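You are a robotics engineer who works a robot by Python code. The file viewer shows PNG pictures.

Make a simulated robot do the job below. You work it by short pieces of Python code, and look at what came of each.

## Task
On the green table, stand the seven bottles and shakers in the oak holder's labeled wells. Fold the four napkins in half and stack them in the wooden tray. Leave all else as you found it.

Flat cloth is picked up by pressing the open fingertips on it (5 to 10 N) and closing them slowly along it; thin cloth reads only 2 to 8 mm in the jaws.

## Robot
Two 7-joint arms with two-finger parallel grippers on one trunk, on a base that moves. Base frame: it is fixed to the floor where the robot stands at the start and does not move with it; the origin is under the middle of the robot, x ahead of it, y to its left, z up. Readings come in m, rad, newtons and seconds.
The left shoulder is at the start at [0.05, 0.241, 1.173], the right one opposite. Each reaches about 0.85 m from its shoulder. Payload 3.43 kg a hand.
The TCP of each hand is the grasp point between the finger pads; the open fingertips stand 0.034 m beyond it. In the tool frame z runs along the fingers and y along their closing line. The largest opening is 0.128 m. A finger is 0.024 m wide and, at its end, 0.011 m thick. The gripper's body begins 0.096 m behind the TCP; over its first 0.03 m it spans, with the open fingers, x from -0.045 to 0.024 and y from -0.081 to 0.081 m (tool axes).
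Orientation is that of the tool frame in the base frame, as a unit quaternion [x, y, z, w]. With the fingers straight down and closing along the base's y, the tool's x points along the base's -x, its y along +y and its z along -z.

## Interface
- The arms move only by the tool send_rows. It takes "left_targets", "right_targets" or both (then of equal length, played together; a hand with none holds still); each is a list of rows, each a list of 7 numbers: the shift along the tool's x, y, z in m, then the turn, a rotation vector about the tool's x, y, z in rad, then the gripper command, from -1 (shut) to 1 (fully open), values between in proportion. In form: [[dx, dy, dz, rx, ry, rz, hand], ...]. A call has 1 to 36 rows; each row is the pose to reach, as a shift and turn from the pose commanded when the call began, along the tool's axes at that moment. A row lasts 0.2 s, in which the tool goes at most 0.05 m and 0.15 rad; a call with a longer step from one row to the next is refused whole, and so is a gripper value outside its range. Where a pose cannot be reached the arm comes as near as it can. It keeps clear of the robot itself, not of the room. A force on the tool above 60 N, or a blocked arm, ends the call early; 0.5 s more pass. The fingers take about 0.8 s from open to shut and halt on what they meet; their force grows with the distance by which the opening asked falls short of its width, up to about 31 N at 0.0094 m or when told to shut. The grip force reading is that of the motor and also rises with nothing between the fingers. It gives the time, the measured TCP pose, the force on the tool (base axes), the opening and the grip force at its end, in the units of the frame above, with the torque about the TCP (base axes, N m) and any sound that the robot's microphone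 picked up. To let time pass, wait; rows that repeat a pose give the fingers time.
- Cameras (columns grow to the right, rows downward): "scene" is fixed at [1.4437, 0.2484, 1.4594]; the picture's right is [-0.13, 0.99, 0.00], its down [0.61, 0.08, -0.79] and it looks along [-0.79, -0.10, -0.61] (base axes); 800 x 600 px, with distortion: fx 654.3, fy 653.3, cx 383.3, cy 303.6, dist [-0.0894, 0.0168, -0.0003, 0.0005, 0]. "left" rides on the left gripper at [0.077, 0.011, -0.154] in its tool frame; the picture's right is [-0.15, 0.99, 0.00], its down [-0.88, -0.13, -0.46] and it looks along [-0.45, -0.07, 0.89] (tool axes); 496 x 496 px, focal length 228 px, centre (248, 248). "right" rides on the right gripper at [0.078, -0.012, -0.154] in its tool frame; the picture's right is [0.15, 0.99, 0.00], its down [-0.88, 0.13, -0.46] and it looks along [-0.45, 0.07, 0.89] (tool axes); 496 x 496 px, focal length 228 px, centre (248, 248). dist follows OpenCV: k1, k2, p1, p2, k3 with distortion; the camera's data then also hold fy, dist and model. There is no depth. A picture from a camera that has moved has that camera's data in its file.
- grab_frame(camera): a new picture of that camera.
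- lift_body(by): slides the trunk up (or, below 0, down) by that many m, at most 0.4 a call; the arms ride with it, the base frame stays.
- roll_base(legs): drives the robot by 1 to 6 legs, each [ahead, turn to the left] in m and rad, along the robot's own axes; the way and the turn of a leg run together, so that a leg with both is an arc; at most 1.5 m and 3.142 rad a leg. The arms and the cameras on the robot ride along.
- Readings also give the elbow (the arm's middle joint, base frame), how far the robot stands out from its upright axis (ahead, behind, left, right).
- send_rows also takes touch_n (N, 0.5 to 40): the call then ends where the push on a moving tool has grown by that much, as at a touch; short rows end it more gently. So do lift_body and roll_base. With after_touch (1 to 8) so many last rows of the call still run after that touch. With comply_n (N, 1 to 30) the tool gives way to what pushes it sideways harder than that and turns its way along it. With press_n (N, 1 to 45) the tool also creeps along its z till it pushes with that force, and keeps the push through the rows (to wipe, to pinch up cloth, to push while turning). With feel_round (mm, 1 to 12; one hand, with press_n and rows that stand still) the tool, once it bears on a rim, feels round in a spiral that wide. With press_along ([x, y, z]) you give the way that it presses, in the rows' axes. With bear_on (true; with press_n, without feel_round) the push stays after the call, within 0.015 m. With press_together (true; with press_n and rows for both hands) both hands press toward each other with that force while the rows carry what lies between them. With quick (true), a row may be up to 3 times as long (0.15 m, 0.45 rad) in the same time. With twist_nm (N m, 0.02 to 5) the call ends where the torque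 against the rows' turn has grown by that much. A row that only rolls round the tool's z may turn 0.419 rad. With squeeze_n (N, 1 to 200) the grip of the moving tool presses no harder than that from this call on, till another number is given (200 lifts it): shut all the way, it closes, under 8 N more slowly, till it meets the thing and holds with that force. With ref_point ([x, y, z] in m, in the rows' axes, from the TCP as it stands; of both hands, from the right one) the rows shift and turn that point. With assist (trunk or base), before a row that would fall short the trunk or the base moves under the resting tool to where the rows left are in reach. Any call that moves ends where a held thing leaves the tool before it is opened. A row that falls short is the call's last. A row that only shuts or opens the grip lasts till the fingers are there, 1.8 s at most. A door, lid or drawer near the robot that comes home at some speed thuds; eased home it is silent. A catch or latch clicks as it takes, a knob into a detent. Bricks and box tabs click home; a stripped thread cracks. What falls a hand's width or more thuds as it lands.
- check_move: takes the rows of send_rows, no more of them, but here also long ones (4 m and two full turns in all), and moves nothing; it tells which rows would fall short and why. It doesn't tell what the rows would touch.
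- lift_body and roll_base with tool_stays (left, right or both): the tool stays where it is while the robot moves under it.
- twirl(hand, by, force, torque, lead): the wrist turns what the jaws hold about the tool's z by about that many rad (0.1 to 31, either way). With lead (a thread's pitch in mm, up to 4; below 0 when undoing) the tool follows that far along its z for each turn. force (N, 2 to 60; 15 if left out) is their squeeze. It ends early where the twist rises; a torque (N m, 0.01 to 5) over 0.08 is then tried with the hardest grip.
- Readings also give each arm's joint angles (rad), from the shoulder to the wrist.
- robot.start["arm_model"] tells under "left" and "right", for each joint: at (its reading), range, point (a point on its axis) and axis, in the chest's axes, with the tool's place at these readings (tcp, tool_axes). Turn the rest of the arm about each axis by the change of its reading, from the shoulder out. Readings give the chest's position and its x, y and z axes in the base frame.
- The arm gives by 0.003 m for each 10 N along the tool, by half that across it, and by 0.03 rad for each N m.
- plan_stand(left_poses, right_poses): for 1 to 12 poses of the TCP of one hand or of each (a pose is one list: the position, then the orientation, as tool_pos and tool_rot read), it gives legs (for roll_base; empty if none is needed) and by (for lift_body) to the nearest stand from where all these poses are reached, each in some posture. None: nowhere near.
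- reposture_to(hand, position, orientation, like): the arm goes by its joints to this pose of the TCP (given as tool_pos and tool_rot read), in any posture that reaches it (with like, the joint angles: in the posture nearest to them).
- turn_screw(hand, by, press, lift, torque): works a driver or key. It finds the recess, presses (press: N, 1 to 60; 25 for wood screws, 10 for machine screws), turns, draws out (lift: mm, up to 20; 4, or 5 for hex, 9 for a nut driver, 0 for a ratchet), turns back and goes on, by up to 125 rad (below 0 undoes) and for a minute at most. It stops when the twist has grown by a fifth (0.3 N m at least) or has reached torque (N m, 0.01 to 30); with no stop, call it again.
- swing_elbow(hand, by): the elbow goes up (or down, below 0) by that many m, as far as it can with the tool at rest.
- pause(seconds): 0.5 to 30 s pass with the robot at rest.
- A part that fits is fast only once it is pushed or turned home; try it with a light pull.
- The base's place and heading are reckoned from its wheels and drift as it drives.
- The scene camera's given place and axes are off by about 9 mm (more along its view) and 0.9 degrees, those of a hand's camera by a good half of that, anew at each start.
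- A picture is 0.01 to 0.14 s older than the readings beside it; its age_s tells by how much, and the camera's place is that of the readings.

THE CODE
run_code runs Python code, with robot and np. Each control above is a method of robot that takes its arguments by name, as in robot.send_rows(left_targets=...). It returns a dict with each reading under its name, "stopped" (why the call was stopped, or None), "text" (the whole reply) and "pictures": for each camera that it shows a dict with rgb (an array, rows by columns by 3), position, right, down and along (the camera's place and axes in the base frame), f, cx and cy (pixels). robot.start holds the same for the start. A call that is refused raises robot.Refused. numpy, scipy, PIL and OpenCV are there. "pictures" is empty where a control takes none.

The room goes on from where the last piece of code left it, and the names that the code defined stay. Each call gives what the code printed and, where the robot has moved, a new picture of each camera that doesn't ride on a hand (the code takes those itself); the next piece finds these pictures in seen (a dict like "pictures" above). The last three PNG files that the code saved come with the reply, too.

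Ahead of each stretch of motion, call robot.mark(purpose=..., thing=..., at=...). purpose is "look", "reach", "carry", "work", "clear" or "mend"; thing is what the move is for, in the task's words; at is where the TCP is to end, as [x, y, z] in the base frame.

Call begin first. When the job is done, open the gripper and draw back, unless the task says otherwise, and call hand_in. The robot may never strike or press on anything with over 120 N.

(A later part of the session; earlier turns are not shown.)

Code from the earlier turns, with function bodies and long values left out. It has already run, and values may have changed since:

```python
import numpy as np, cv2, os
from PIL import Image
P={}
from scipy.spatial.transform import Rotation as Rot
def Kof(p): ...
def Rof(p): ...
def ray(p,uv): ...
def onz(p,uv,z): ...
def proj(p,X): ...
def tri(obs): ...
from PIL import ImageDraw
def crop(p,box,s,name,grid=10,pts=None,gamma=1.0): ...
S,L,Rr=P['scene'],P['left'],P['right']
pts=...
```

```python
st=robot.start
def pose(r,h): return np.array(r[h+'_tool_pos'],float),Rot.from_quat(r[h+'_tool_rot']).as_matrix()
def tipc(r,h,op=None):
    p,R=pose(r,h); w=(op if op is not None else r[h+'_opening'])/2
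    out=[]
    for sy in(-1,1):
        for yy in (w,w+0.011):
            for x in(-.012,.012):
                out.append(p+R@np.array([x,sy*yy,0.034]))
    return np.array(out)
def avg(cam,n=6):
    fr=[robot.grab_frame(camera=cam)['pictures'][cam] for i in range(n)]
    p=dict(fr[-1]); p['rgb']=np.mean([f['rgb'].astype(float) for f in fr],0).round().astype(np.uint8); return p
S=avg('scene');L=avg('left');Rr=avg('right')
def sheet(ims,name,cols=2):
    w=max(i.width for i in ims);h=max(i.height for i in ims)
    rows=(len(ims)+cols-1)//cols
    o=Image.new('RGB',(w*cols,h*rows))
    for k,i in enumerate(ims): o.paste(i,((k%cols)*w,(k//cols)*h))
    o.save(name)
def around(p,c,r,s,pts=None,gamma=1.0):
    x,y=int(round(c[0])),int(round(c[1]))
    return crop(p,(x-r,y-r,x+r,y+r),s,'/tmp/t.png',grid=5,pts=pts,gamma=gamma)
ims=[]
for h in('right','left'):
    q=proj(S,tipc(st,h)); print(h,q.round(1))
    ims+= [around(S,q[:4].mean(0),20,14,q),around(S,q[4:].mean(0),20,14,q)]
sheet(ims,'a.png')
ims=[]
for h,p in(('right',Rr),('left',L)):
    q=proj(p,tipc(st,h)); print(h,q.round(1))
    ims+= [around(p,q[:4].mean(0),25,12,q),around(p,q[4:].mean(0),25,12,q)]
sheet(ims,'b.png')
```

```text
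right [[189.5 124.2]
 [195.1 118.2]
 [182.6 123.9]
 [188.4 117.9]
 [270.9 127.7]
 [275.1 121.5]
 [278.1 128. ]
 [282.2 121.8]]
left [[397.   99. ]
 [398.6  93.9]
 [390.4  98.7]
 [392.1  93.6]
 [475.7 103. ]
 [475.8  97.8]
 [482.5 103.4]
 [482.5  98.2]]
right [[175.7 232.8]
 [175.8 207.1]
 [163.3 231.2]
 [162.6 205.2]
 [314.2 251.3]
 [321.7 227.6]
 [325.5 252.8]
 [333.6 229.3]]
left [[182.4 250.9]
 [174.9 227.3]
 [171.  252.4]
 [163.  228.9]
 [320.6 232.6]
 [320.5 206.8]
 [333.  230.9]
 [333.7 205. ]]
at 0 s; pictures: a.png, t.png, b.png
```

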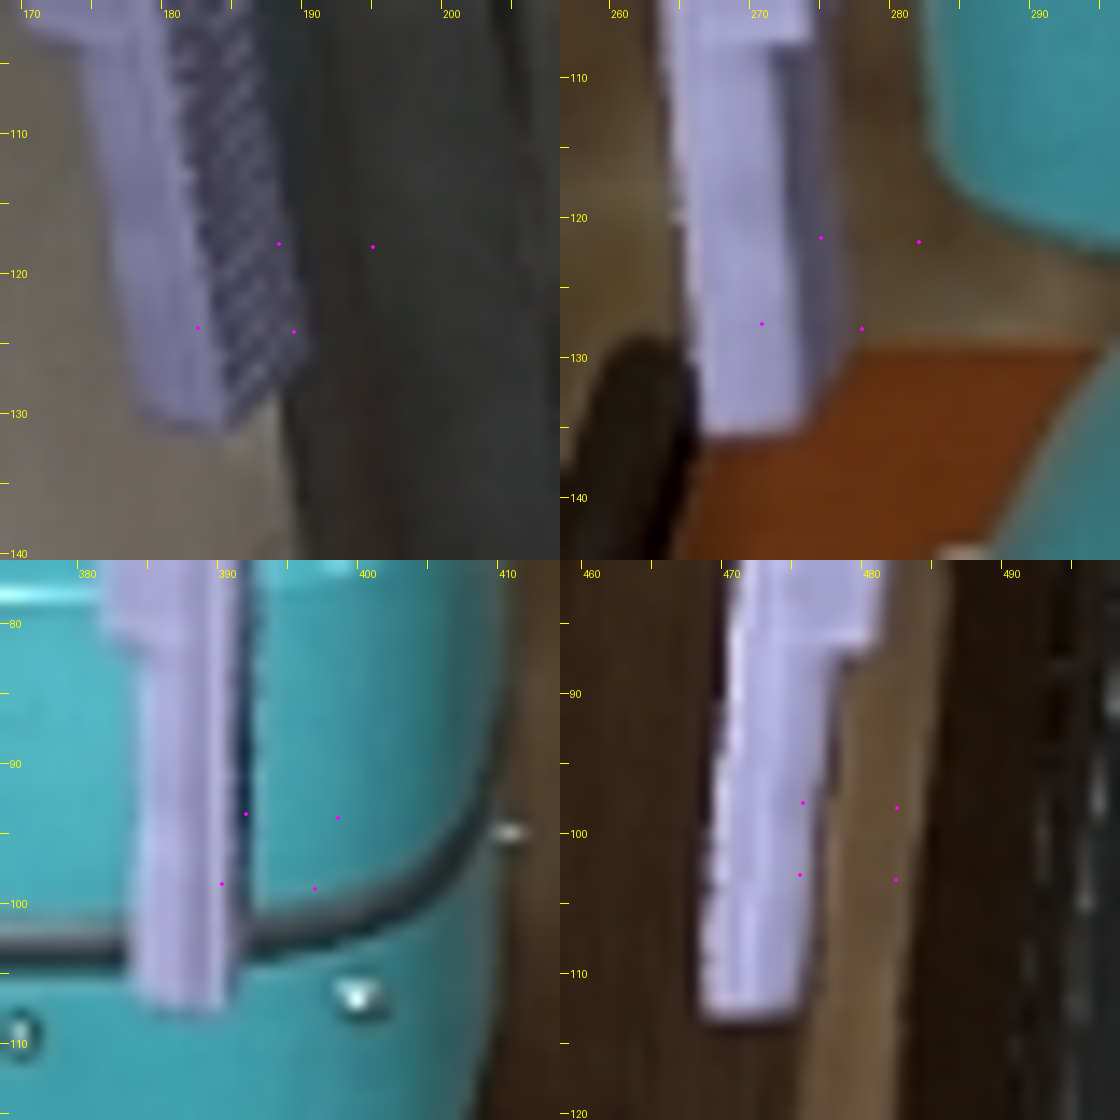

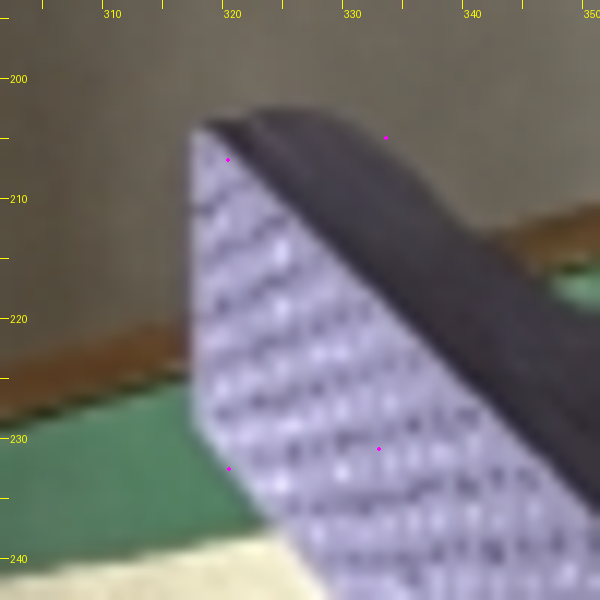

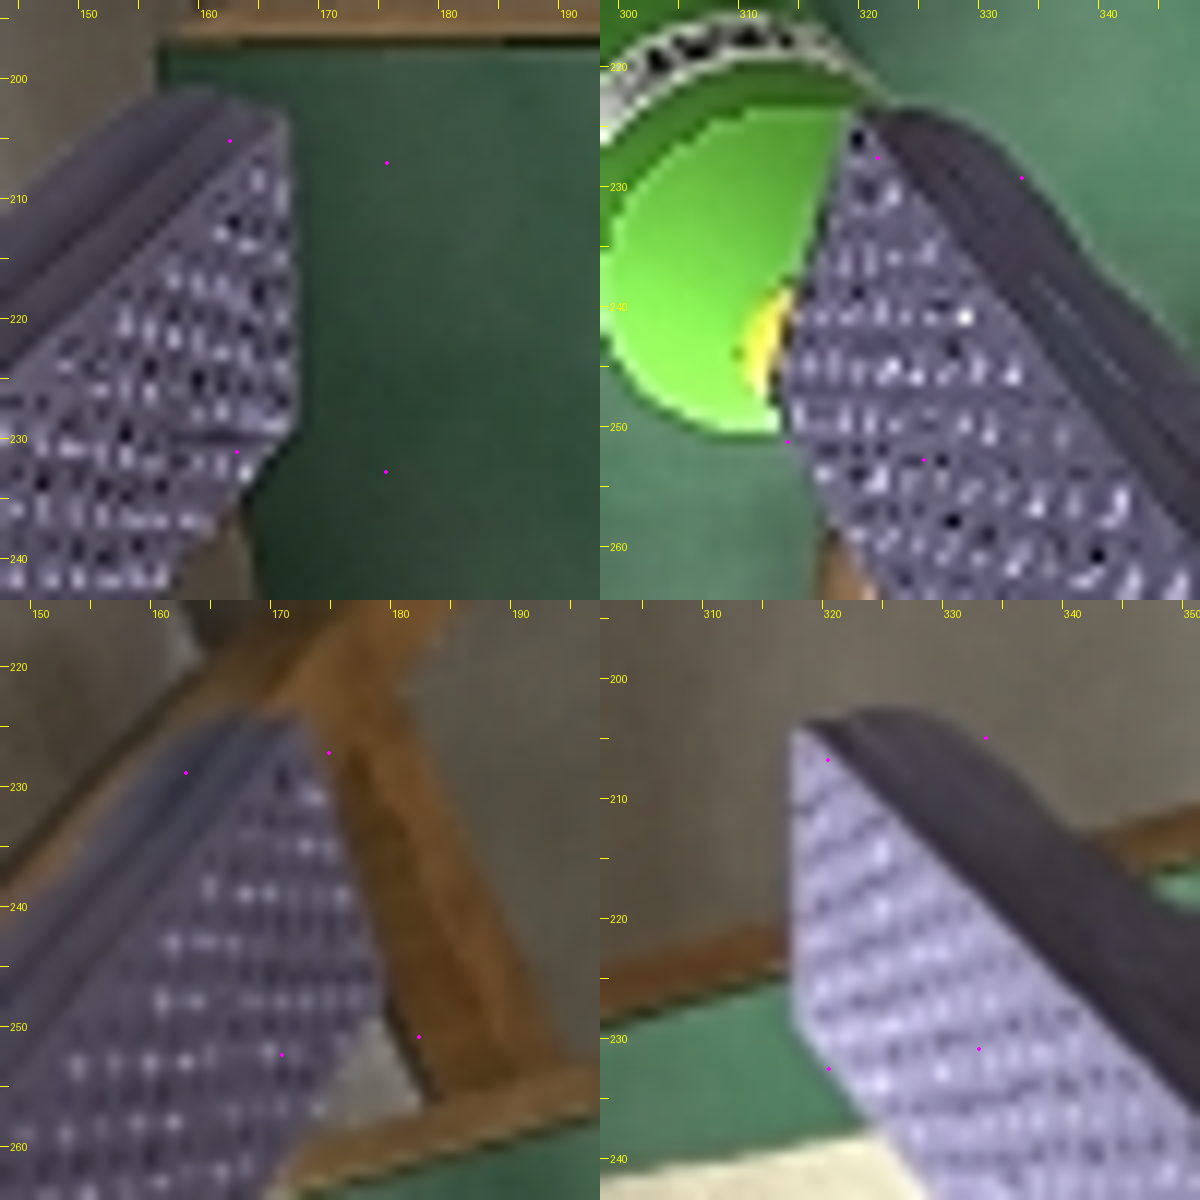

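```python
from scipy.optimize import least_squares
def snap(r,cam,p,ep=0):
    q=dict(p); q['cam']=cam; q['ep']=ep
    if cam!='scene': q['tool']=pose(r,cam)
    return q
S=snap(st,'scene',S);L=snap(st,'left',L);Rr=snap(st,'right',Rr)
CAL={'scene':np.zeros(6),'left':np.zeros(6),'right':np.zeros(6)}
EP={0:np.zeros(3)}   # odometry frame of epoch -> world (x,y,yaw)
def epT(ep,EPx=None):
    e=(EPx or EP)[ep]; return Rot.from_rotvec([0,0,e[2]]).as_matrix(),np.array([e[0],e[1],0])
def fix(p,CALx=None,EPx=None):
    c=(CALx or CAL)[p['cam']]; R=Rof(p)
    pos=np.array(p['position'])+R@c[:3]; R2=R@Rot.from_rotvec(c[3:]).as_matrix()
    if p['cam']!='scene':
        Re,te=epT(p['ep'],EPx); pos=Re@pos+te; R2=Re@R2
    q=dict(p); q['position']=pos; q['right'],q['down'],q['along']=R2.T; return q
def T(r,h,loc): p,R=pose(r,h); return p+R@np.array(loc)
# known-point observations: (pic, X in odometry frame, epoch, uv, sigma)
KN=[]
for h,loc,uv in [('right',(-.012,-.064,.034),(184.8,131.4)),('right',(-.012,-.075,.034),(178.0,131.1)),('right',(.012,-.064,.034),(190.5,125.3)),
 ('right',(-.012,.064,.034),(266.4,135.5)),('right',(-.012,.075,.034),(273.6,135.7)),('right',(.012,.075,.034),(277.7,129.5)),
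 ('left',(-.012,-.064,.034),(390.3,107.9)),('left',(-.012,-.075,.034),(383.7,107.6)),('left',(-.012,.064,.034),(468.5,113.2)),('left',(-.012,.075,.034),(475.3,113.5))]:
    KN.append((S,T(st,h,loc),0,uv,0.8))
for p,h,loc,uv in [(Rr,'right',(-.012,-.064,.034),(168.5,229.2)),(Rr,'right',(.012,-.064,.034),(167.6,203.1)),(Rr,'right',(-.012,.064,.034),(312.5,247.5)),(Rr,'right',(.012,.064,.034),(319.5,223.6)),
 (L,'left',(-.012,-.064,.034),(179.4,248)),(L,'left',(.012,-.064,.034),(172.5,224.5)),(L,'left',(-.012,.064,.034),(317.6,229.2)),(L,'left',(.012,.064,.034),(317.6,203.8))]:
    KN.append((p,T(st,h,loc),0,uv,0.6))
OB={ # name: (plane or None, [(pic,uv)])
'bitters':(None,[(S,(221.7,249.5)),(Rr,(244.8,279.9))]),
'picks':(None,[(S,(266.5,272.5)),(Rr,(276.4,252.2))]),
'sugar':(None,[(S,(445.5,249.5)),(Rr,(444.8,241.7)),(L,(283.1,285.1))]),
'nutmeg':(None,[(S,(278.9,308.5)),(Rr,(288.2,291.7))]),
'cream1':('nap',[(S,(466.7,289.5)),(Rr,(434.7,207.8)),(L,(294.4,242.6))]),
'yellow':('nap',[(S,(678.8,411.5)),(Rr,(492.4,314.2))]),
'tcorner':('tab',[(S,(141.3,285.3)),(Rr,(156.6,197.2))]),
'cream2':('nap',[(S,(610.5,287.9)),(L,(413.7,210.0))]),
'red1':('nap',[(S,(626.5,286.7)),(L,(429.5,204.2))]),
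}
PL={'tab':0.807,'hold':0.845}
PLprior={'tab':(0.807,0.05),'hold':(0.845,0.05)}
XW={}
def BA(verbose=True):
    global CAL,EP,PL
    cams=['scene','left','right']; eps=[e for e in EP if e!=0]; pls=list(PL); names=list(OB)
    for n in names:
        if n not in XW:
            o=OB[n][1]
            XW[n]=tri([(fix(p),uv) for p,uv in o])[0] if len(o)>1 and OB[n][0] is None else onz(fix(o[0][0]),o[0][1],PL.get(OB[n][0],PL['tab']))
    x0=np.concatenate([CAL[c] for c in cams]+[EP[e] for e in eps]+[[PL[k] for k in pls]]+[XW[n] for n in names])
    def unpack(x):
        C={c:x[6*i:6*i+6] for i,c in enumerate(cams)};k=18
        E={0:np.zeros(3)}
        for e in eps: E[e]=x[k:k+3];k+=3
        Z=dict(zip(pls,x[k:k+len(pls)]));k+=len(pls)
        X={n:x[k+3*i:k+3*i+3] for i,n in enumerate(names)}
        return C,E,Z,X
    def res(x,rep=False):
        C,E,Z,X=unpack(x);r=[];cache={}
        def F(p):
            if id(p) not in cache: cache[id(p)]=fix(p,C,E)
            return cache[id(p)]
        r+=list(C['scene']/np.array([.005,.005,.008,.009,.009,.009]))
        for c in('left','right'): r+=list(C[c]/np.array([.003,.003,.004,.006,.006,.006]))
        for e in eps: r+=list(E[e]/np.array([.03,.03,.05]))
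        for k in pls: r.append((Z[k]-PLprior[k][0])/PLprior[k][1])
        for p,Xo,ep,uv,sg in KN:
            Re,te=epT(ep,E); d=proj(F(p),Re@Xo+te)-uv; r+=list(d/sg)
            if rep and np.abs(d).max()>1.0: print('  known',p['cam'],uv,d.round(1))
        for n in names:
            pl,o=OB[n]
            if pl=='nap': r.append((X[n][2]-Z['tab']-0.002)/0.001)
            elif pl: r.append((X[n][2]-Z[pl])/0.0003)
            ds=[]
            for p,uv in o:
                d=proj(F(p),X[n])-uv; r+=list(d/0.5); ds.append(d.round(1).tolist())
            if rep: print(n,X[n].round(4),ds)
        return np.array(r)
    s=least_squares(res,x0,x_scale=0.01,loss='soft_l1',f_scale=2.0)
    C,E,Z,X=unpack(s.x); CAL.update(C);EP.update(E);PL.update(Z);XW.update(X)
    if verbose:
        res(s.x,True)
        print({k:v.round(4).tolist() for k,v in CAL.items()},{k:v.round(4).tolist() for k,v in EP.items()},PL,s.cost)
BA()
```

```text
bitters [ 0.6783 -0.0804  0.9528] [[-0.2, 0.0], [0.2, -0.1]]
picks [ 0.6491 -0.0264  0.897 ] [[-0.3, 0.1], [0.4, -0.1]]
sugar [0.5797 0.2439 0.9186] [[-0.0, -0.1], [-0.1, 0.3], [0.1, -0.3]]
nutmeg [0.7344 0.0148 0.8964] [[-0.2, 0.0], [0.3, -0.0]]
cream1 [0.545  0.2849 0.8199] [[-0.0, 0.2], [0.2, -0.1], [-0.2, 0.0]]
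yellow [0.7913 0.5821 0.8192] [[0.1, -0.2], [-0.1, 0.2]]
tcorner [ 0.6032 -0.267   0.8176] [[0.4, 0.1], [-0.4, 0.1]]
cream2 [0.5061 0.531  0.8197] [[-0.2, 0.2], [0.3, -0.0]]
red1 [0.4981 0.5601 0.8196] [[-0.1, 0.1], [0.1, -0.0]]
{'scene': [-0.0045, -0.0013, -0.008, 0.0092, 0.0141, -0.0031], 'left': [-0.0003, 0.0036, -0.0005, 0.0044, 0.0124, 0.0012], 'right': [0.0026, 0.0015, 0.0066, -0.0069, 0.0066, 0.007]} {0: [0.0, 0.0, 0.0]} {'tab': np.float64(0.81756039744868), 'hold': np.float64(0.845)} 16.316295219044363
at 0 s; pictures: none, as the robot has not moved
```

```python
from scipy.ndimage import map_coordinates, gaussian_filter
Sf=fix(S); zt=PL['tab']
def height(p,uvb,uvt,zb):
    B=onz(p,uvb,zb)
    f=lambda h: proj(p,B+[0,0,h[0]])-uvt
    s=least_squares(f,[0.03]); return B,s.x[0],s.fun
print(height(Sf,(40.5,553.5),(28.8,535.3),zt),height(Sf,(307.3,553),(305.3,534.7),zt))
print('tray',height(Sf,(400,483.7),(400,466.8),zt))
def ortho(p,z,xr,yr,res=0.001):
    # rows: x decreasing downward (as seen from robot), cols: y decreasing to the right
    xs=np.arange(xr[1],xr[0],-res);ys=np.arange(yr[1],yr[0],-res)
    X,Y=np.meshgrid(xs,ys,indexing='ij')
    Pw=np.c_[X.ravel(),Y.ravel(),np.full(X.size,z)]
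    uv=proj(p,Pw).astype(np.float32)
    Xc=(Pw-p['position'])@Rof(p)
    uv[(Xc[:,2]<0.02)|(np.hypot(Xc[:,0],Xc[:,1])>Xc[:,2]*(0.9 if 'dist' in p else 5))]=-100
    return cv2.remap(p['rgb'],uv[:,0].reshape(X.shape),uv[:,1].reshape(X.shape),cv2.INTER_CUBIC)
def orthoim(p,z,xr,yr,res=0.001,name=None,step=0.05,pts=None):
    im=Image.fromarray(ortho(p,z,xr,yr,res));d=ImageDraw.Draw(im)
    for x in np.arange(np.ceil(xr[0]/step)*step,xr[1],step):
        r=(xr[1]-x)/res; d.text((2,r-5),f'{x:.2f}',fill=(255,255,0))
        for y in np.arange(np.ceil(yr[0]/step)*step,yr[1],step):
            c=(yr[1]-y)/res; d.line([(c-3,r),(c+3,r)],fill=(0,255,255)); d.line([(c,r-3),(c,r+3)],fill=(0,255,255))
    for y in np.arange(np.ceil(yr[0]/step)*step,yr[1],step):
        d.text(((yr[1]-y)/res-10,2),f'{y:.2f}',fill=(255,255,0))
    if pts is not None:
        for q in pts:
            r=(xr[1]-q[0])/res;c=(yr[1]-q[1])/res; d.ellipse([c-1.5,r-1.5,c+1.5,r+1.5],fill=(255,0,255))
    if name: im.save(name)
    return im
orthoim(Sf,zt,(0.4,1.2),(-0.4,1.0),0.001,'a.png')
orthoim(fix(L),zt,(0.0,1.2),(-0.4,1.2),0.0013,'b.png',step=0.1)
orthoim(fix(Rr),zt,(0.2,1.3),(-0.6,1.0),0.0013,'c.png',step=0.1)
```

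```text
(array([ 1.10761412, -0.17289696,  0.8175604 ]), np.float64(0.03629657599104805), array([ 0.86347034, -0.49834775])) (array([1.06231064, 0.12106293, 0.8175604 ]), np.float64(0.03544995217748521), array([-0.15023777,  0.01760774]))
tray (array([0.9553841 , 0.21274838, 0.8175604 ]), np.float64(0.03202024283053153), array([0.73490897, 0.03196538]))
at 0 s; pictures: a.png, b.png, c.png
```

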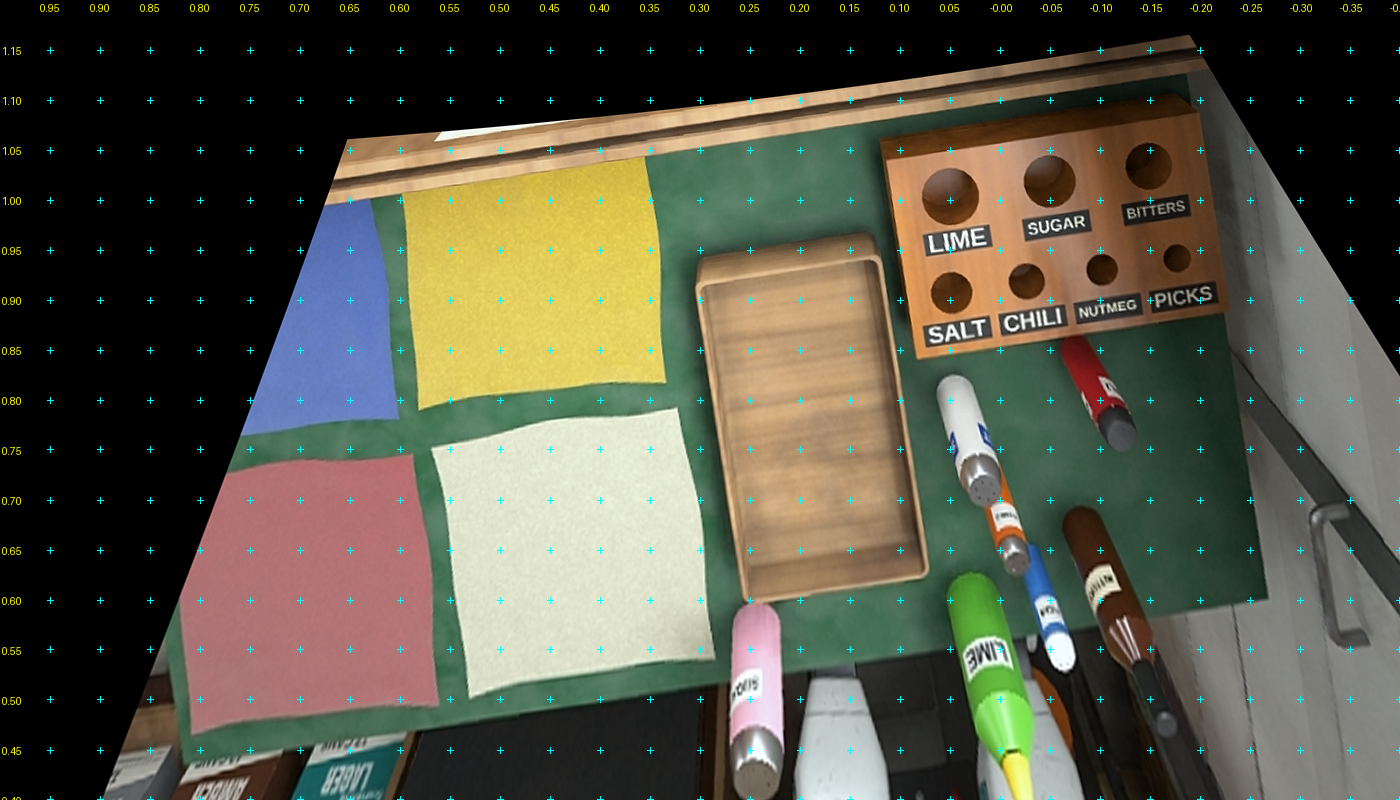

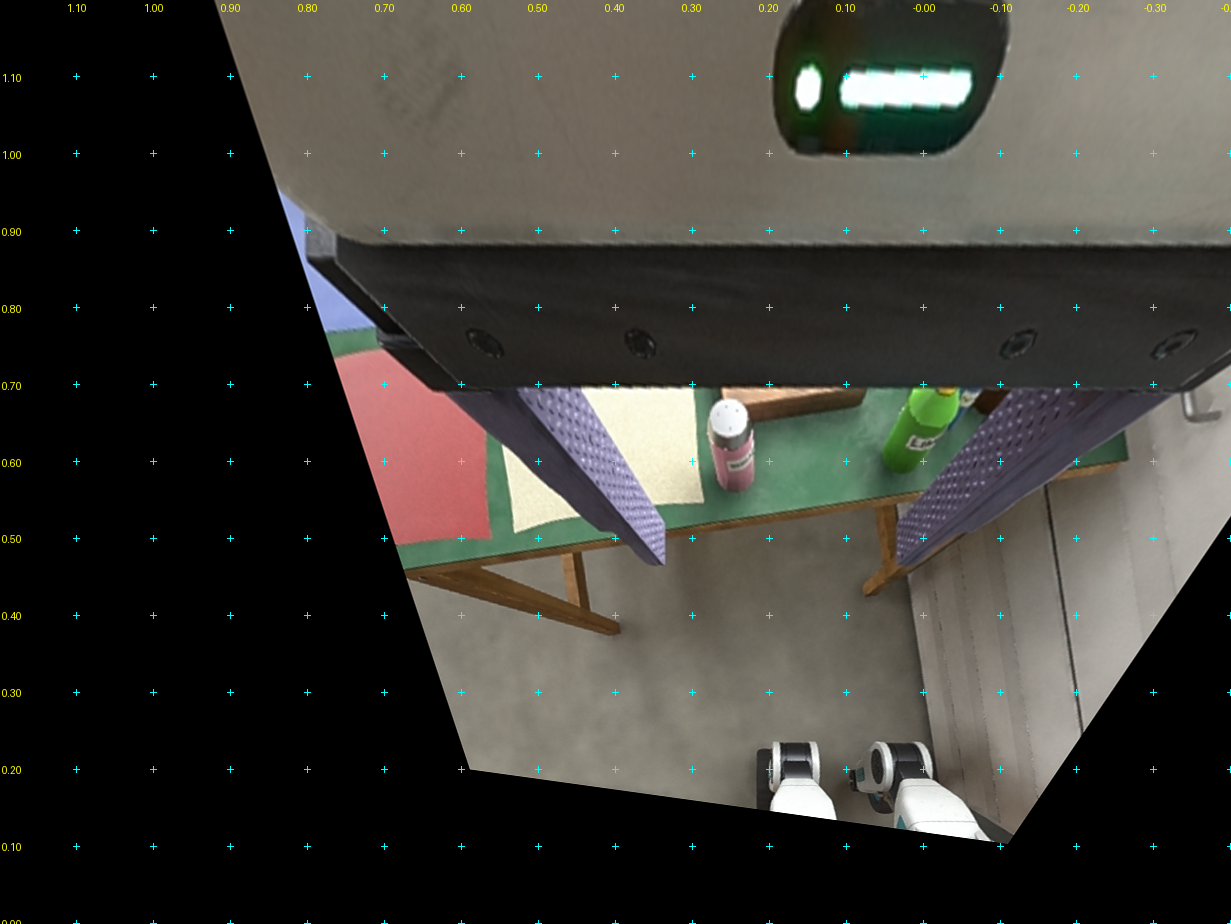

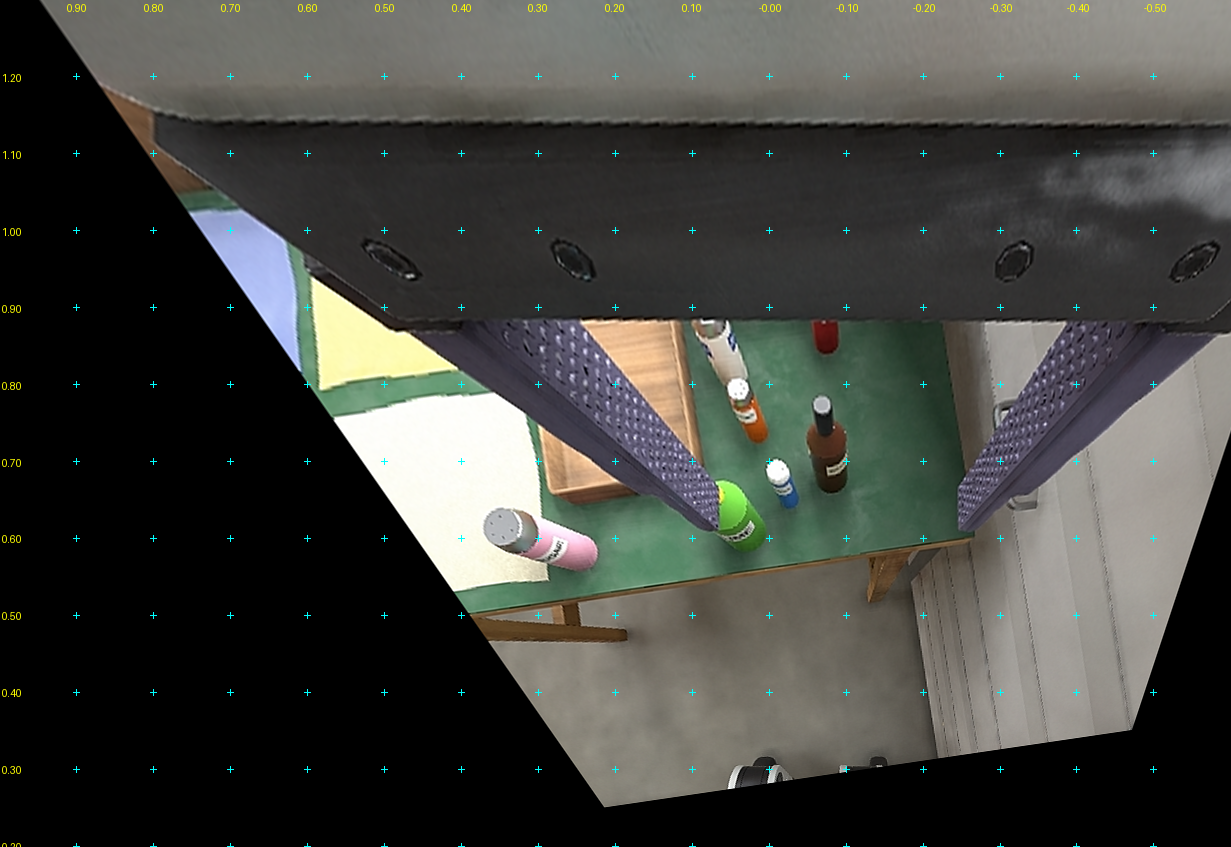

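```python
Lf=fix(L);Rf=fix(Rr)
c0=XW['tcorner']
e1=onz(Sf,(764,280),zt); print('left corner',e1)
vv=(e1-c0); th=np.arctan2(-vv[0],vv[1]); print('theta',np.degrees(th),np.linalg.norm(vv))
Rt=Rot.from_rotvec([0,0,th]).as_matrix(); Ot=np.array([c0[0],c0[1],0])
def w2t(X): return (np.array(X)-Ot)@Rt
def t2w(X): return np.array(X)@Rt.T+Ot
print('robot',w2t([0,0,0]))
for n,p,uv in [('wallR',Rf,(200,172)),('wallR',Rf,(184,2)),('wallL',Lf,(164,215)),('wallL',Lf,(110,100)),('footR',Rf,(226,163)),('footR2',Rf,(407,163)),('footL',Lf,(186,205)),('footL2',Lf,(353,155))]:
    print(n,w2t(onz(p,uv,0)).round(3))
for n,o in [('handle near',[(Sf,(113,269)),(Rf,(135,213))]),('handle far',[(Sf,(93,313)),(Rf,(148,267))])]:
    X,e=tri(o);print(n,w2t(X).round(3),e)
crop(S,(0,180,200,420),5,'a.png',gamma=0.7)
crop(Rr,(80,120,240,320),6,'b.png',gamma=0.7)
z=np.zeros((3,7)); z[:,2]=[.05,.1,.15]; z[:,6]=1
print(robot.check_move(right_targets=z.tolist()))
```

```text
left corner [0.43820044 0.81944317 0.8175604 ]
theta 8.637947761496338 1.0989169520191713
robot [-0.55630231  0.35458202  0.        ]
wallR [ 0.08 -0.07  0.  ]
wallR [-0.571 -0.066  0.   ]
wallL [ 0.063 -0.064  0.   ]
wallL [-0.521 -0.054  0.   ]
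footR [0.036 0.07  0.   ]
footR2 [0.044 1.019 0.   ]
footL [0.045 0.082 0.   ]
footL2 [0.05  1.017 0.   ]
handle near [ 0.018 -0.03   0.862] [array([2.3, 0.8]), array([-2.2,  0.5])]
handle far [ 0.133 -0.029  0.861] [array([1. , 0.3]), array([-0.8,  0.3])]
{'stopped': None, 'text': 'every row is in reach', 'every row is in reach': '', 'pictures': {}}
at 0 s; pictures: scene, a.png, b.png
```

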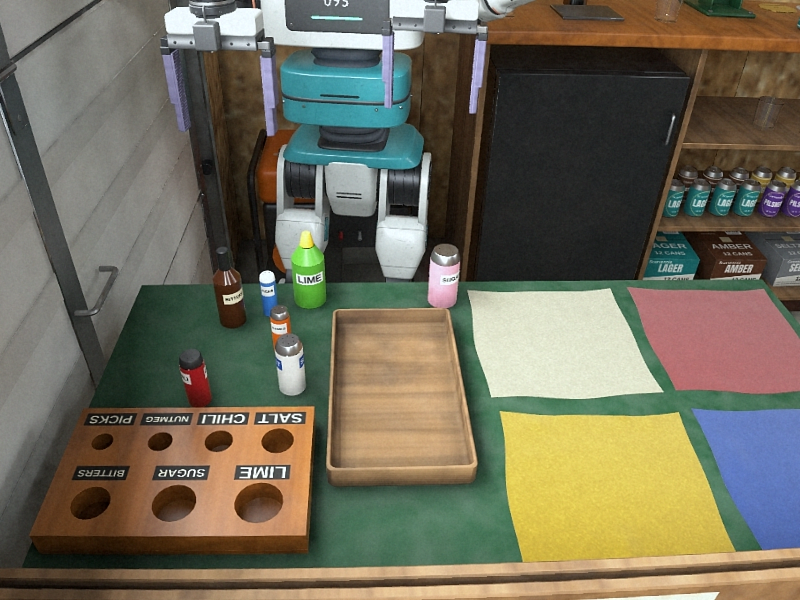

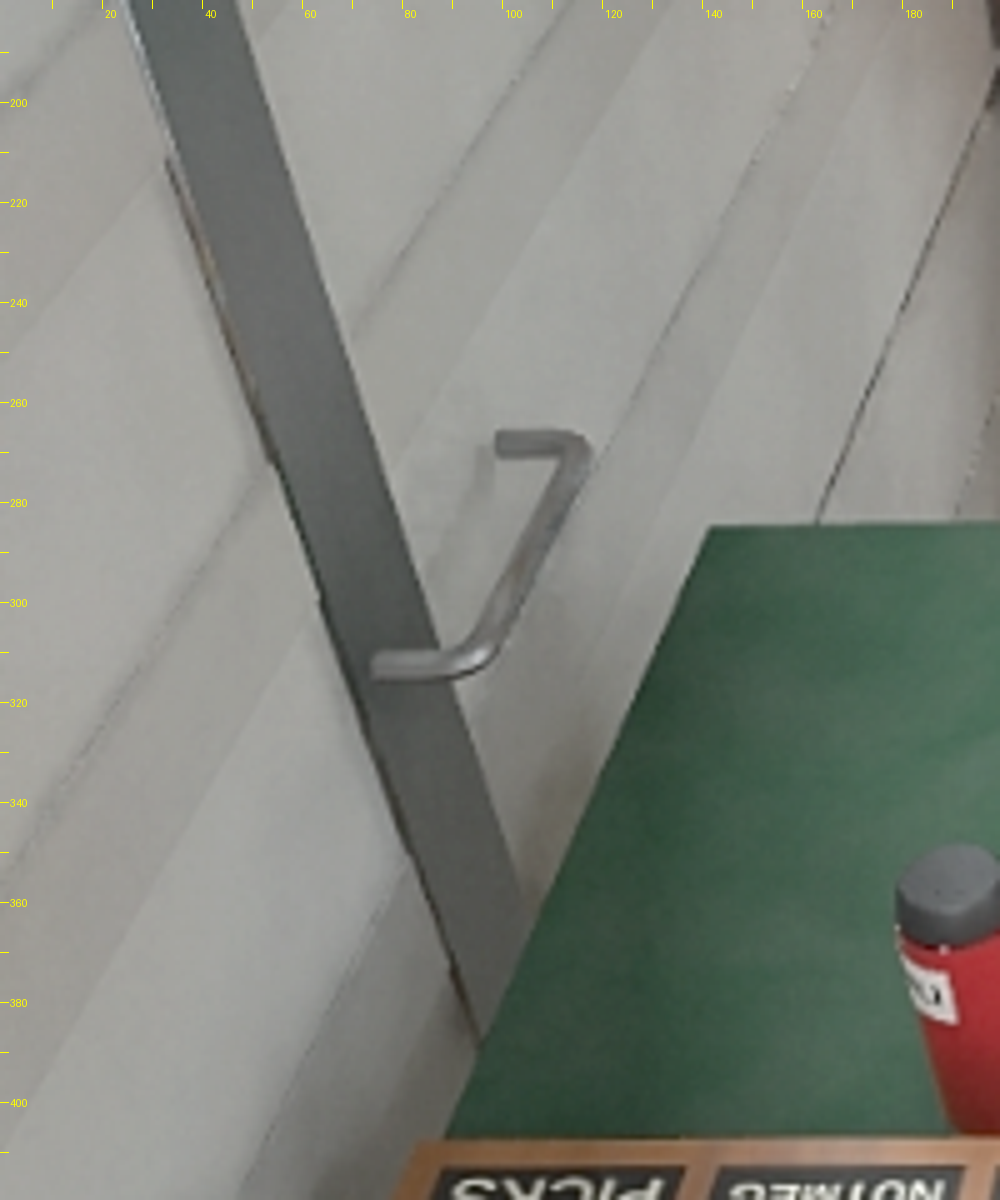

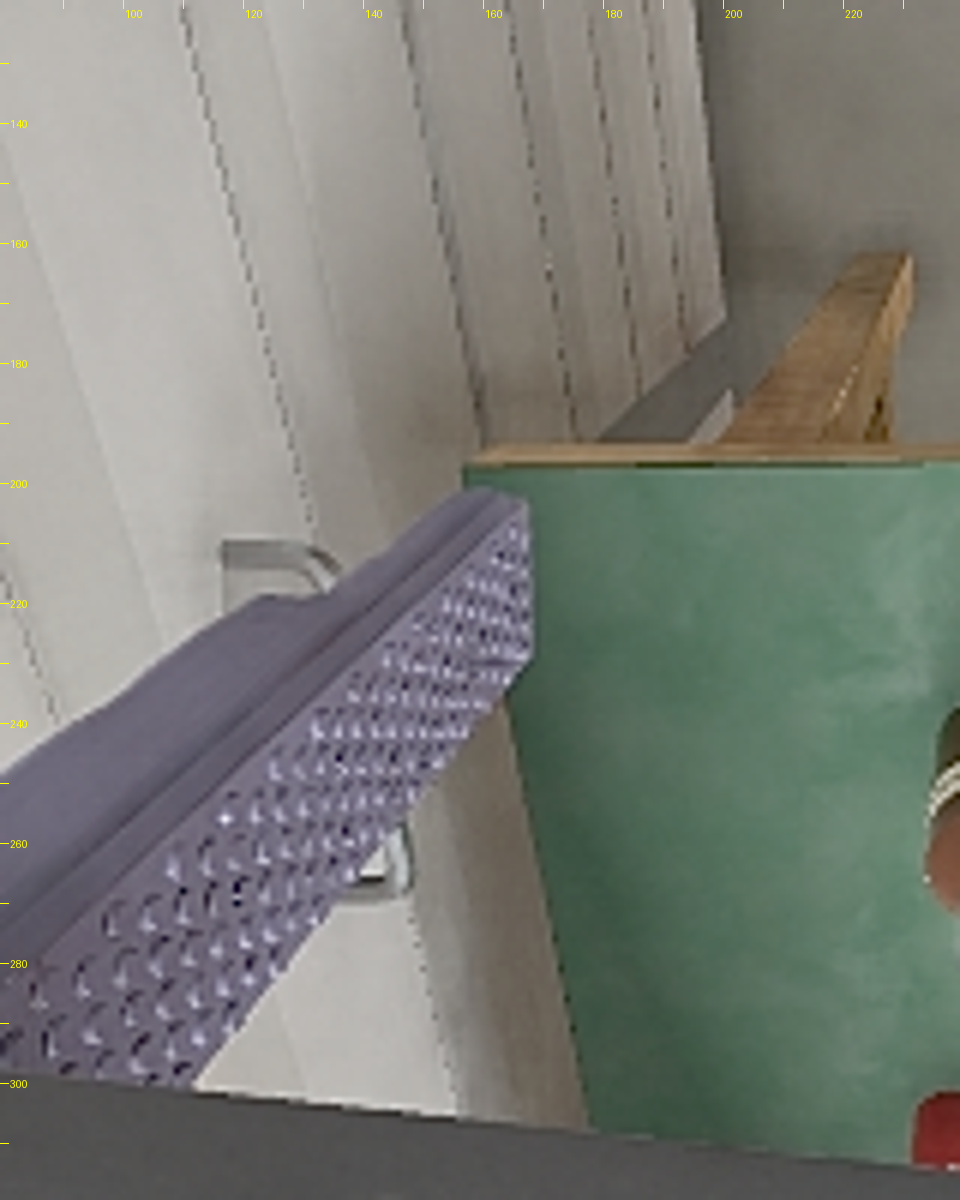

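```python
PL['hold']=zt+0.0358
def sample(p,X,sig=0):
    uv=proj(p,X); im=p['rgb'].astype(float)
    return np.stack([map_coordinates(im[...,c],[uv[:,1],uv[:,0]],order=1,mode='nearest') for c in range(3)],-1)
def fitcircle(p,c,r,z,win=0.004,angs=None,iters=2,ch=None):
    c=np.array(c[:2],float)
    angs=np.linspace(0,2*np.pi,72,endpoint=False) if angs is None else angs
    for it in range(iters):
        E=[]
        ds=np.arange(-win,win+1e-9,0.0002)
        for a in angs:
            d=np.array([np.cos(a),np.sin(a)])
            X=np.c_[c+np.outer(r+ds,d),np.full(len(ds),z)]
            v=sample(p,X); v=v[:,0]+0.5*v[:,1]
            g=np.gradient(gaussian_filter(v,3,mode='nearest'))
            k=np.argmax(g)
            if 1<k<len(ds)-2: E.append(c+(r+ds[k])*d)
        E=np.array(E)
        s=least_squares(lambda x:np.linalg.norm(E-x[:2],axis=1)-x[2],[*c,r],loss='cauchy',f_scale=0.0004,x_scale=0.001)
        c=s.x[:2];r=s.x[2];win=0.003
    return np.array([*c,z]),r,np.median(np.abs(s.fun)),len(E)
wpx={'picks':((102,441),.013),'nutmeg':((159.8,440.6),.015),'chili':((218.3,440.4),.017),'salt':((277.2,440),.019),'bitters':((90.2,502.3),.022),'sugar':((173.6,502.3),.025),'lime':((258.2,502),.027)}
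WELL={}
for n,(uv,r) in wpx.items():
    c,r,e,k=fitcircle(Sf,onz(Sf,uv,PL['hold']),r,PL['hold'])
    WELL[n]=(c,r); print(n,c.round(4),w2t(c).round(4),'D',round(2*r,4),round(e,5),k)
# bottles: overlay cylinder models
BOT={'bitters':[XW['bitters'][:2],.020,.088,.135],'picks':[XW['picks'][:2],.0115,.066,.079],'nutmeg':[XW['nutmeg'][:2],.0135,.066,.079],'sugar':[XW['sugar'][:2],.0225,.085,.101]}
def circ(c,r,z,n=48): a=np.linspace(0,2*np.pi,n,endpoint=False); return np.c_[c[0]+r*np.cos(a),c[1]+r*np.sin(a),np.full(n,z)]
# silhouette points read from the zoomed picture: (left edge, right edge) pairs, bottom point, top centre
def cp(x,y): return (160+x/5-.5,215+y/5-.5)
sil={'bitters':([cp(273,370),cp(298,520)],[cp(409,350),cp(429,500)],cp(363,566),cp(311,175)),
'picks':([cp(501,350),cp(517,480)],[cp(579,340),cp(588,440)],None,cp(535,290)),
'lime':([cp(657,240),cp(670,410)],[cp(822,230),cp(830,400)],cp(748,467),cp(729,86)),
'sugar':([cp(1349,240),cp(1339,410)],[cp(1501,240),cp(1485,420)],cp(1410,467),cp(1430,175)),
'nutmeg':([cp(552,510),cp(568,660)],[cp(648,510),cp(656,585)],None,cp(597,470)),
'salt':([cp(576,690),cp(595,860)],[cp(716,680),cp(729,845)],cp(662,903),cp(642,624)),
'chili':([cp(99,770),cp(143,920)],[cp(219,745),cp(258,900)],cp(203,962),cp(153,703))}
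def raydist(p,uv,c):
    v=ray(p,uv)[0][:2];v=v/np.linalg.norm(v);d=np.array(c[:2])-p['position'][:2]
    return v[0]*d[1]-v[1]*d[0]
for n,(l,r_,b,t) in sil.items():
    def f(x):
        o=[(abs(raydist(Sf,u,x))-x[2])*1000 for u in l+r_]
        if b is not None: o.append((np.linalg.norm(onz(Sf,b,zt+0.0005)[:2]-x[:2])-x[2])*700)
        o+=list(proj(Sf,[x[0],x[1],zt+x[3]])-t)
        if n in XW: o+=list((x[:2]-XW[n][:2])*700)
        return o
    g=onz(Sf,t,zt+(0.13 if n in('lime','bitters') else 0.09))
    if b is not None: g=onz(Sf,b,zt)-[0.02,0,0]
    s=least_squares(f,[g[0],g[1],0.018,0.09],x_scale=0.01)
    BOT[n]=dict(c=s.x[:2],r=s.x[2],h=s.x[3]); print(n,s.x.round(4),w2t([*s.x[:2],0]).round(3),'D',round(2*s.x[2],4),'well',round(2*WELL[n][1],4),s.fun.round(1))
```

```text
picks [ 0.9702 -0.1534  0.8534] [0.3799 0.0572 0.8534] D 0.026 0.00017 72
nutmeg [ 0.9593 -0.0825  0.8534] [0.3798 0.1289 0.8534] D 0.0297 0.00018 72
chili [ 0.9484 -0.0113  0.8534] [0.3796 0.2009 0.8534] D 0.034 0.0002 72
salt [0.9375 0.0597 0.8534] [0.3795 0.2728 0.8534] D 0.0391 0.0001 72
bitters [ 1.0572 -0.1267  0.8534] [0.4698 0.0706 0.8534] D 0.0438 0.00019 72
sugar [ 1.0428 -0.033   0.8534] [0.4698 0.1653 0.8534] D 0.0491 0.00019 72
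lime [1.0285 0.0607 0.8534] [0.4697 0.2601 0.8534] D 0.054 0.00019 72
bitters [ 0.6762 -0.081   0.0203  0.1338] [0.1   0.173 0.   ] D 0.0406 well 0.0438 [ 0.1  0.6  0.6 -0.1 -1.6 -0.1  0.  -1.5 -0.5]
picks [ 0.6491 -0.0264  0.012   0.0794] [0.081 0.231 0.   ] D 0.024 well 0.026 [-0.   0.1  0.2 -0.3 -0.3  0.  -0.   0. ]
lime [0.6017 0.0275 0.0263 0.1284] [0.043 0.291 0.   ] D 0.0525 well 0.054 [-0.3  0.3  0.1 -0.1 -0.  -0.1  0. ]
sugar [0.5774 0.2441 0.0237 0.0994] [0.051 0.509 0.   ] D 0.0475 well 0.0491 [ 0.4  0.1  0.1  0.6 -1.6  0.1  0.  -1.6  0.1]
nutmeg [0.7344 0.0147 0.0138 0.0789] [0.172 0.259 0.   ] D 0.0277 well 0.0297 [-0.2  0.4 -0.2  0.  -0.3  0.   0.  -0.1]
salt [0.8072 0.0456 0.0188 0.0859] [0.249 0.278 0.   ] D 0.0376 well 0.0391 [-0.1  0.3  0.1 -0.3 -0.  -0.5  0.1]
chili [ 0.8504 -0.0753  0.0157  0.0811] [0.273 0.152 0.   ] D 0.0313 well 0.034 [ 1.  -0.8 -0.9  0.7 -0.  -0.5  0.1]
at 0 s; pictures: none, as the robot has not moved
```

```python
def ony(p,uv,y):
    v=ray(p,uv)[0];return p['position']+v*(y-p['position'][1])/v[1]
crop(S,(255,0,455,290),4,'a.png')
for n,uv in [('led',(336.3,17.6)),('waist slot',(339.3,95.5)),('crotch slot',(348.7,195.5))]:
    print(n,ony(Sf,uv,0.0023).round(3))
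AM=st['arm_model']
def fk(h,q,full=False):
    m=AM[h];R=np.eye(3);t=np.zeros(3);pts=[];axs=[]
    for i in range(7):
        a=np.array(m['axis'][i]);a=a/np.linalg.norm(a);p=np.array(m['point'][i])
        pts.append(R@p+t);axs.append(R@a)
        Ri=cv2.Rodrigues(a*(q[i]-m['at'][i]))[0]
        t=t+R@(p-Ri@p);R=R@Ri
    pos=R@np.array(m['tcp'])+t;Ro=R@np.array(m['tool_axes']).T
    return (pos,Ro,np.array(pts),np.array(axs)) if full else (pos,Ro)
for h in('left','right'):
    print(fk(h,st[h+'_joint angles'])[0]+st['chest position'])
    q=np.array(st[h+'_joint angles']);
    for q4 in(0.035,0.3,0.6,1.0,1.5,2.0,2.513):
        q[3]=q4;_,_,pts,_=fk(h,q,True);print(q4,np.linalg.norm(pts[5]-pts[1]).round(3),end='; ')
    print(fk(h,np.zeros(7),True)[2].round(3),fk(h,np.zeros(7))[1].round(2))
down=lambda yaw: Rot.from_rotvec([0,0,yaw]).as_matrix()@np.diag([-1,1,-1.])
def P7(p,R): return list(p)+list(Rot.from_matrix(R).as_quat())
ps=[P7([*WELL[n][0][:2],0.90],down(th)) for n in('bitters','sugar','lime','picks')]
print(robot.plan_stand(right_poses=ps)['text'])
print(robot.plan_stand(right_poses=ps+[P7([*BOT[n]['c'],0.90],down(th)) for n in('bitters','sugar','lime','picks')])['text'])
print(robot.plan_stand(right_poses=[P7(t2w([0.55,0.6,0.86]),down(th))])['text'])
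```

```text
led [0.159 0.002 1.159]
waist slot [0.148 0.002 1.002]
crotch slot [0.061 0.002 0.725]
[0.39266189 0.20056733 1.11046091]
0.035 0.611; 0.3 0.609; 0.6 0.595; 1.0 0.555; 1.5 0.474; 2.0 0.363; 2.513 0.227; [[ 0.05   0.177  0.   ]
 [ 0.05   0.241  0.   ]
 [ 0.05   0.241 -0.093]
 [ 0.07   0.241 -0.31 ]
 [ 0.05   0.241 -0.406]
 [ 0.05   0.241 -0.61 ]
 [ 0.05   0.241 -0.665]] [[-1.  0. -0.]
 [ 0.  1. -0.]
 [ 0. -0. -1.]]
[ 0.53591544 -0.10063035  1.11119447]
0.035 0.611; 0.3 0.609; 0.6 0.595; 1.0 0.555; 1.5 0.474; 2.0 0.363; 2.513 0.227; [[ 0.05  -0.177  0.   ]
 [ 0.05  -0.241  0.   ]
 [ 0.05  -0.241 -0.093]
 [ 0.07  -0.241 -0.31 ]
 [ 0.05  -0.241 -0.406]
 [ 0.05  -0.241 -0.61 ]
 [ 0.05  -0.241 -0.665]] [[-1.  0. -0.]
 [ 0.  1. -0.]
 [ 0. -0. -1.]]
legs: [[0.0, 0.244], [0.3092, 0.0], [0.0, 0.803]]
by: 0.0
legs: [[0.0, -0.244], [0.3092, 0.0], [0.0, 1.292]]
by: -0.2
legs: [[0.0, 0.785], [0.4243, 0.0], [0.0, 0.785]]
by: -0.1
at 0 s; pictures: scene, a.png
```

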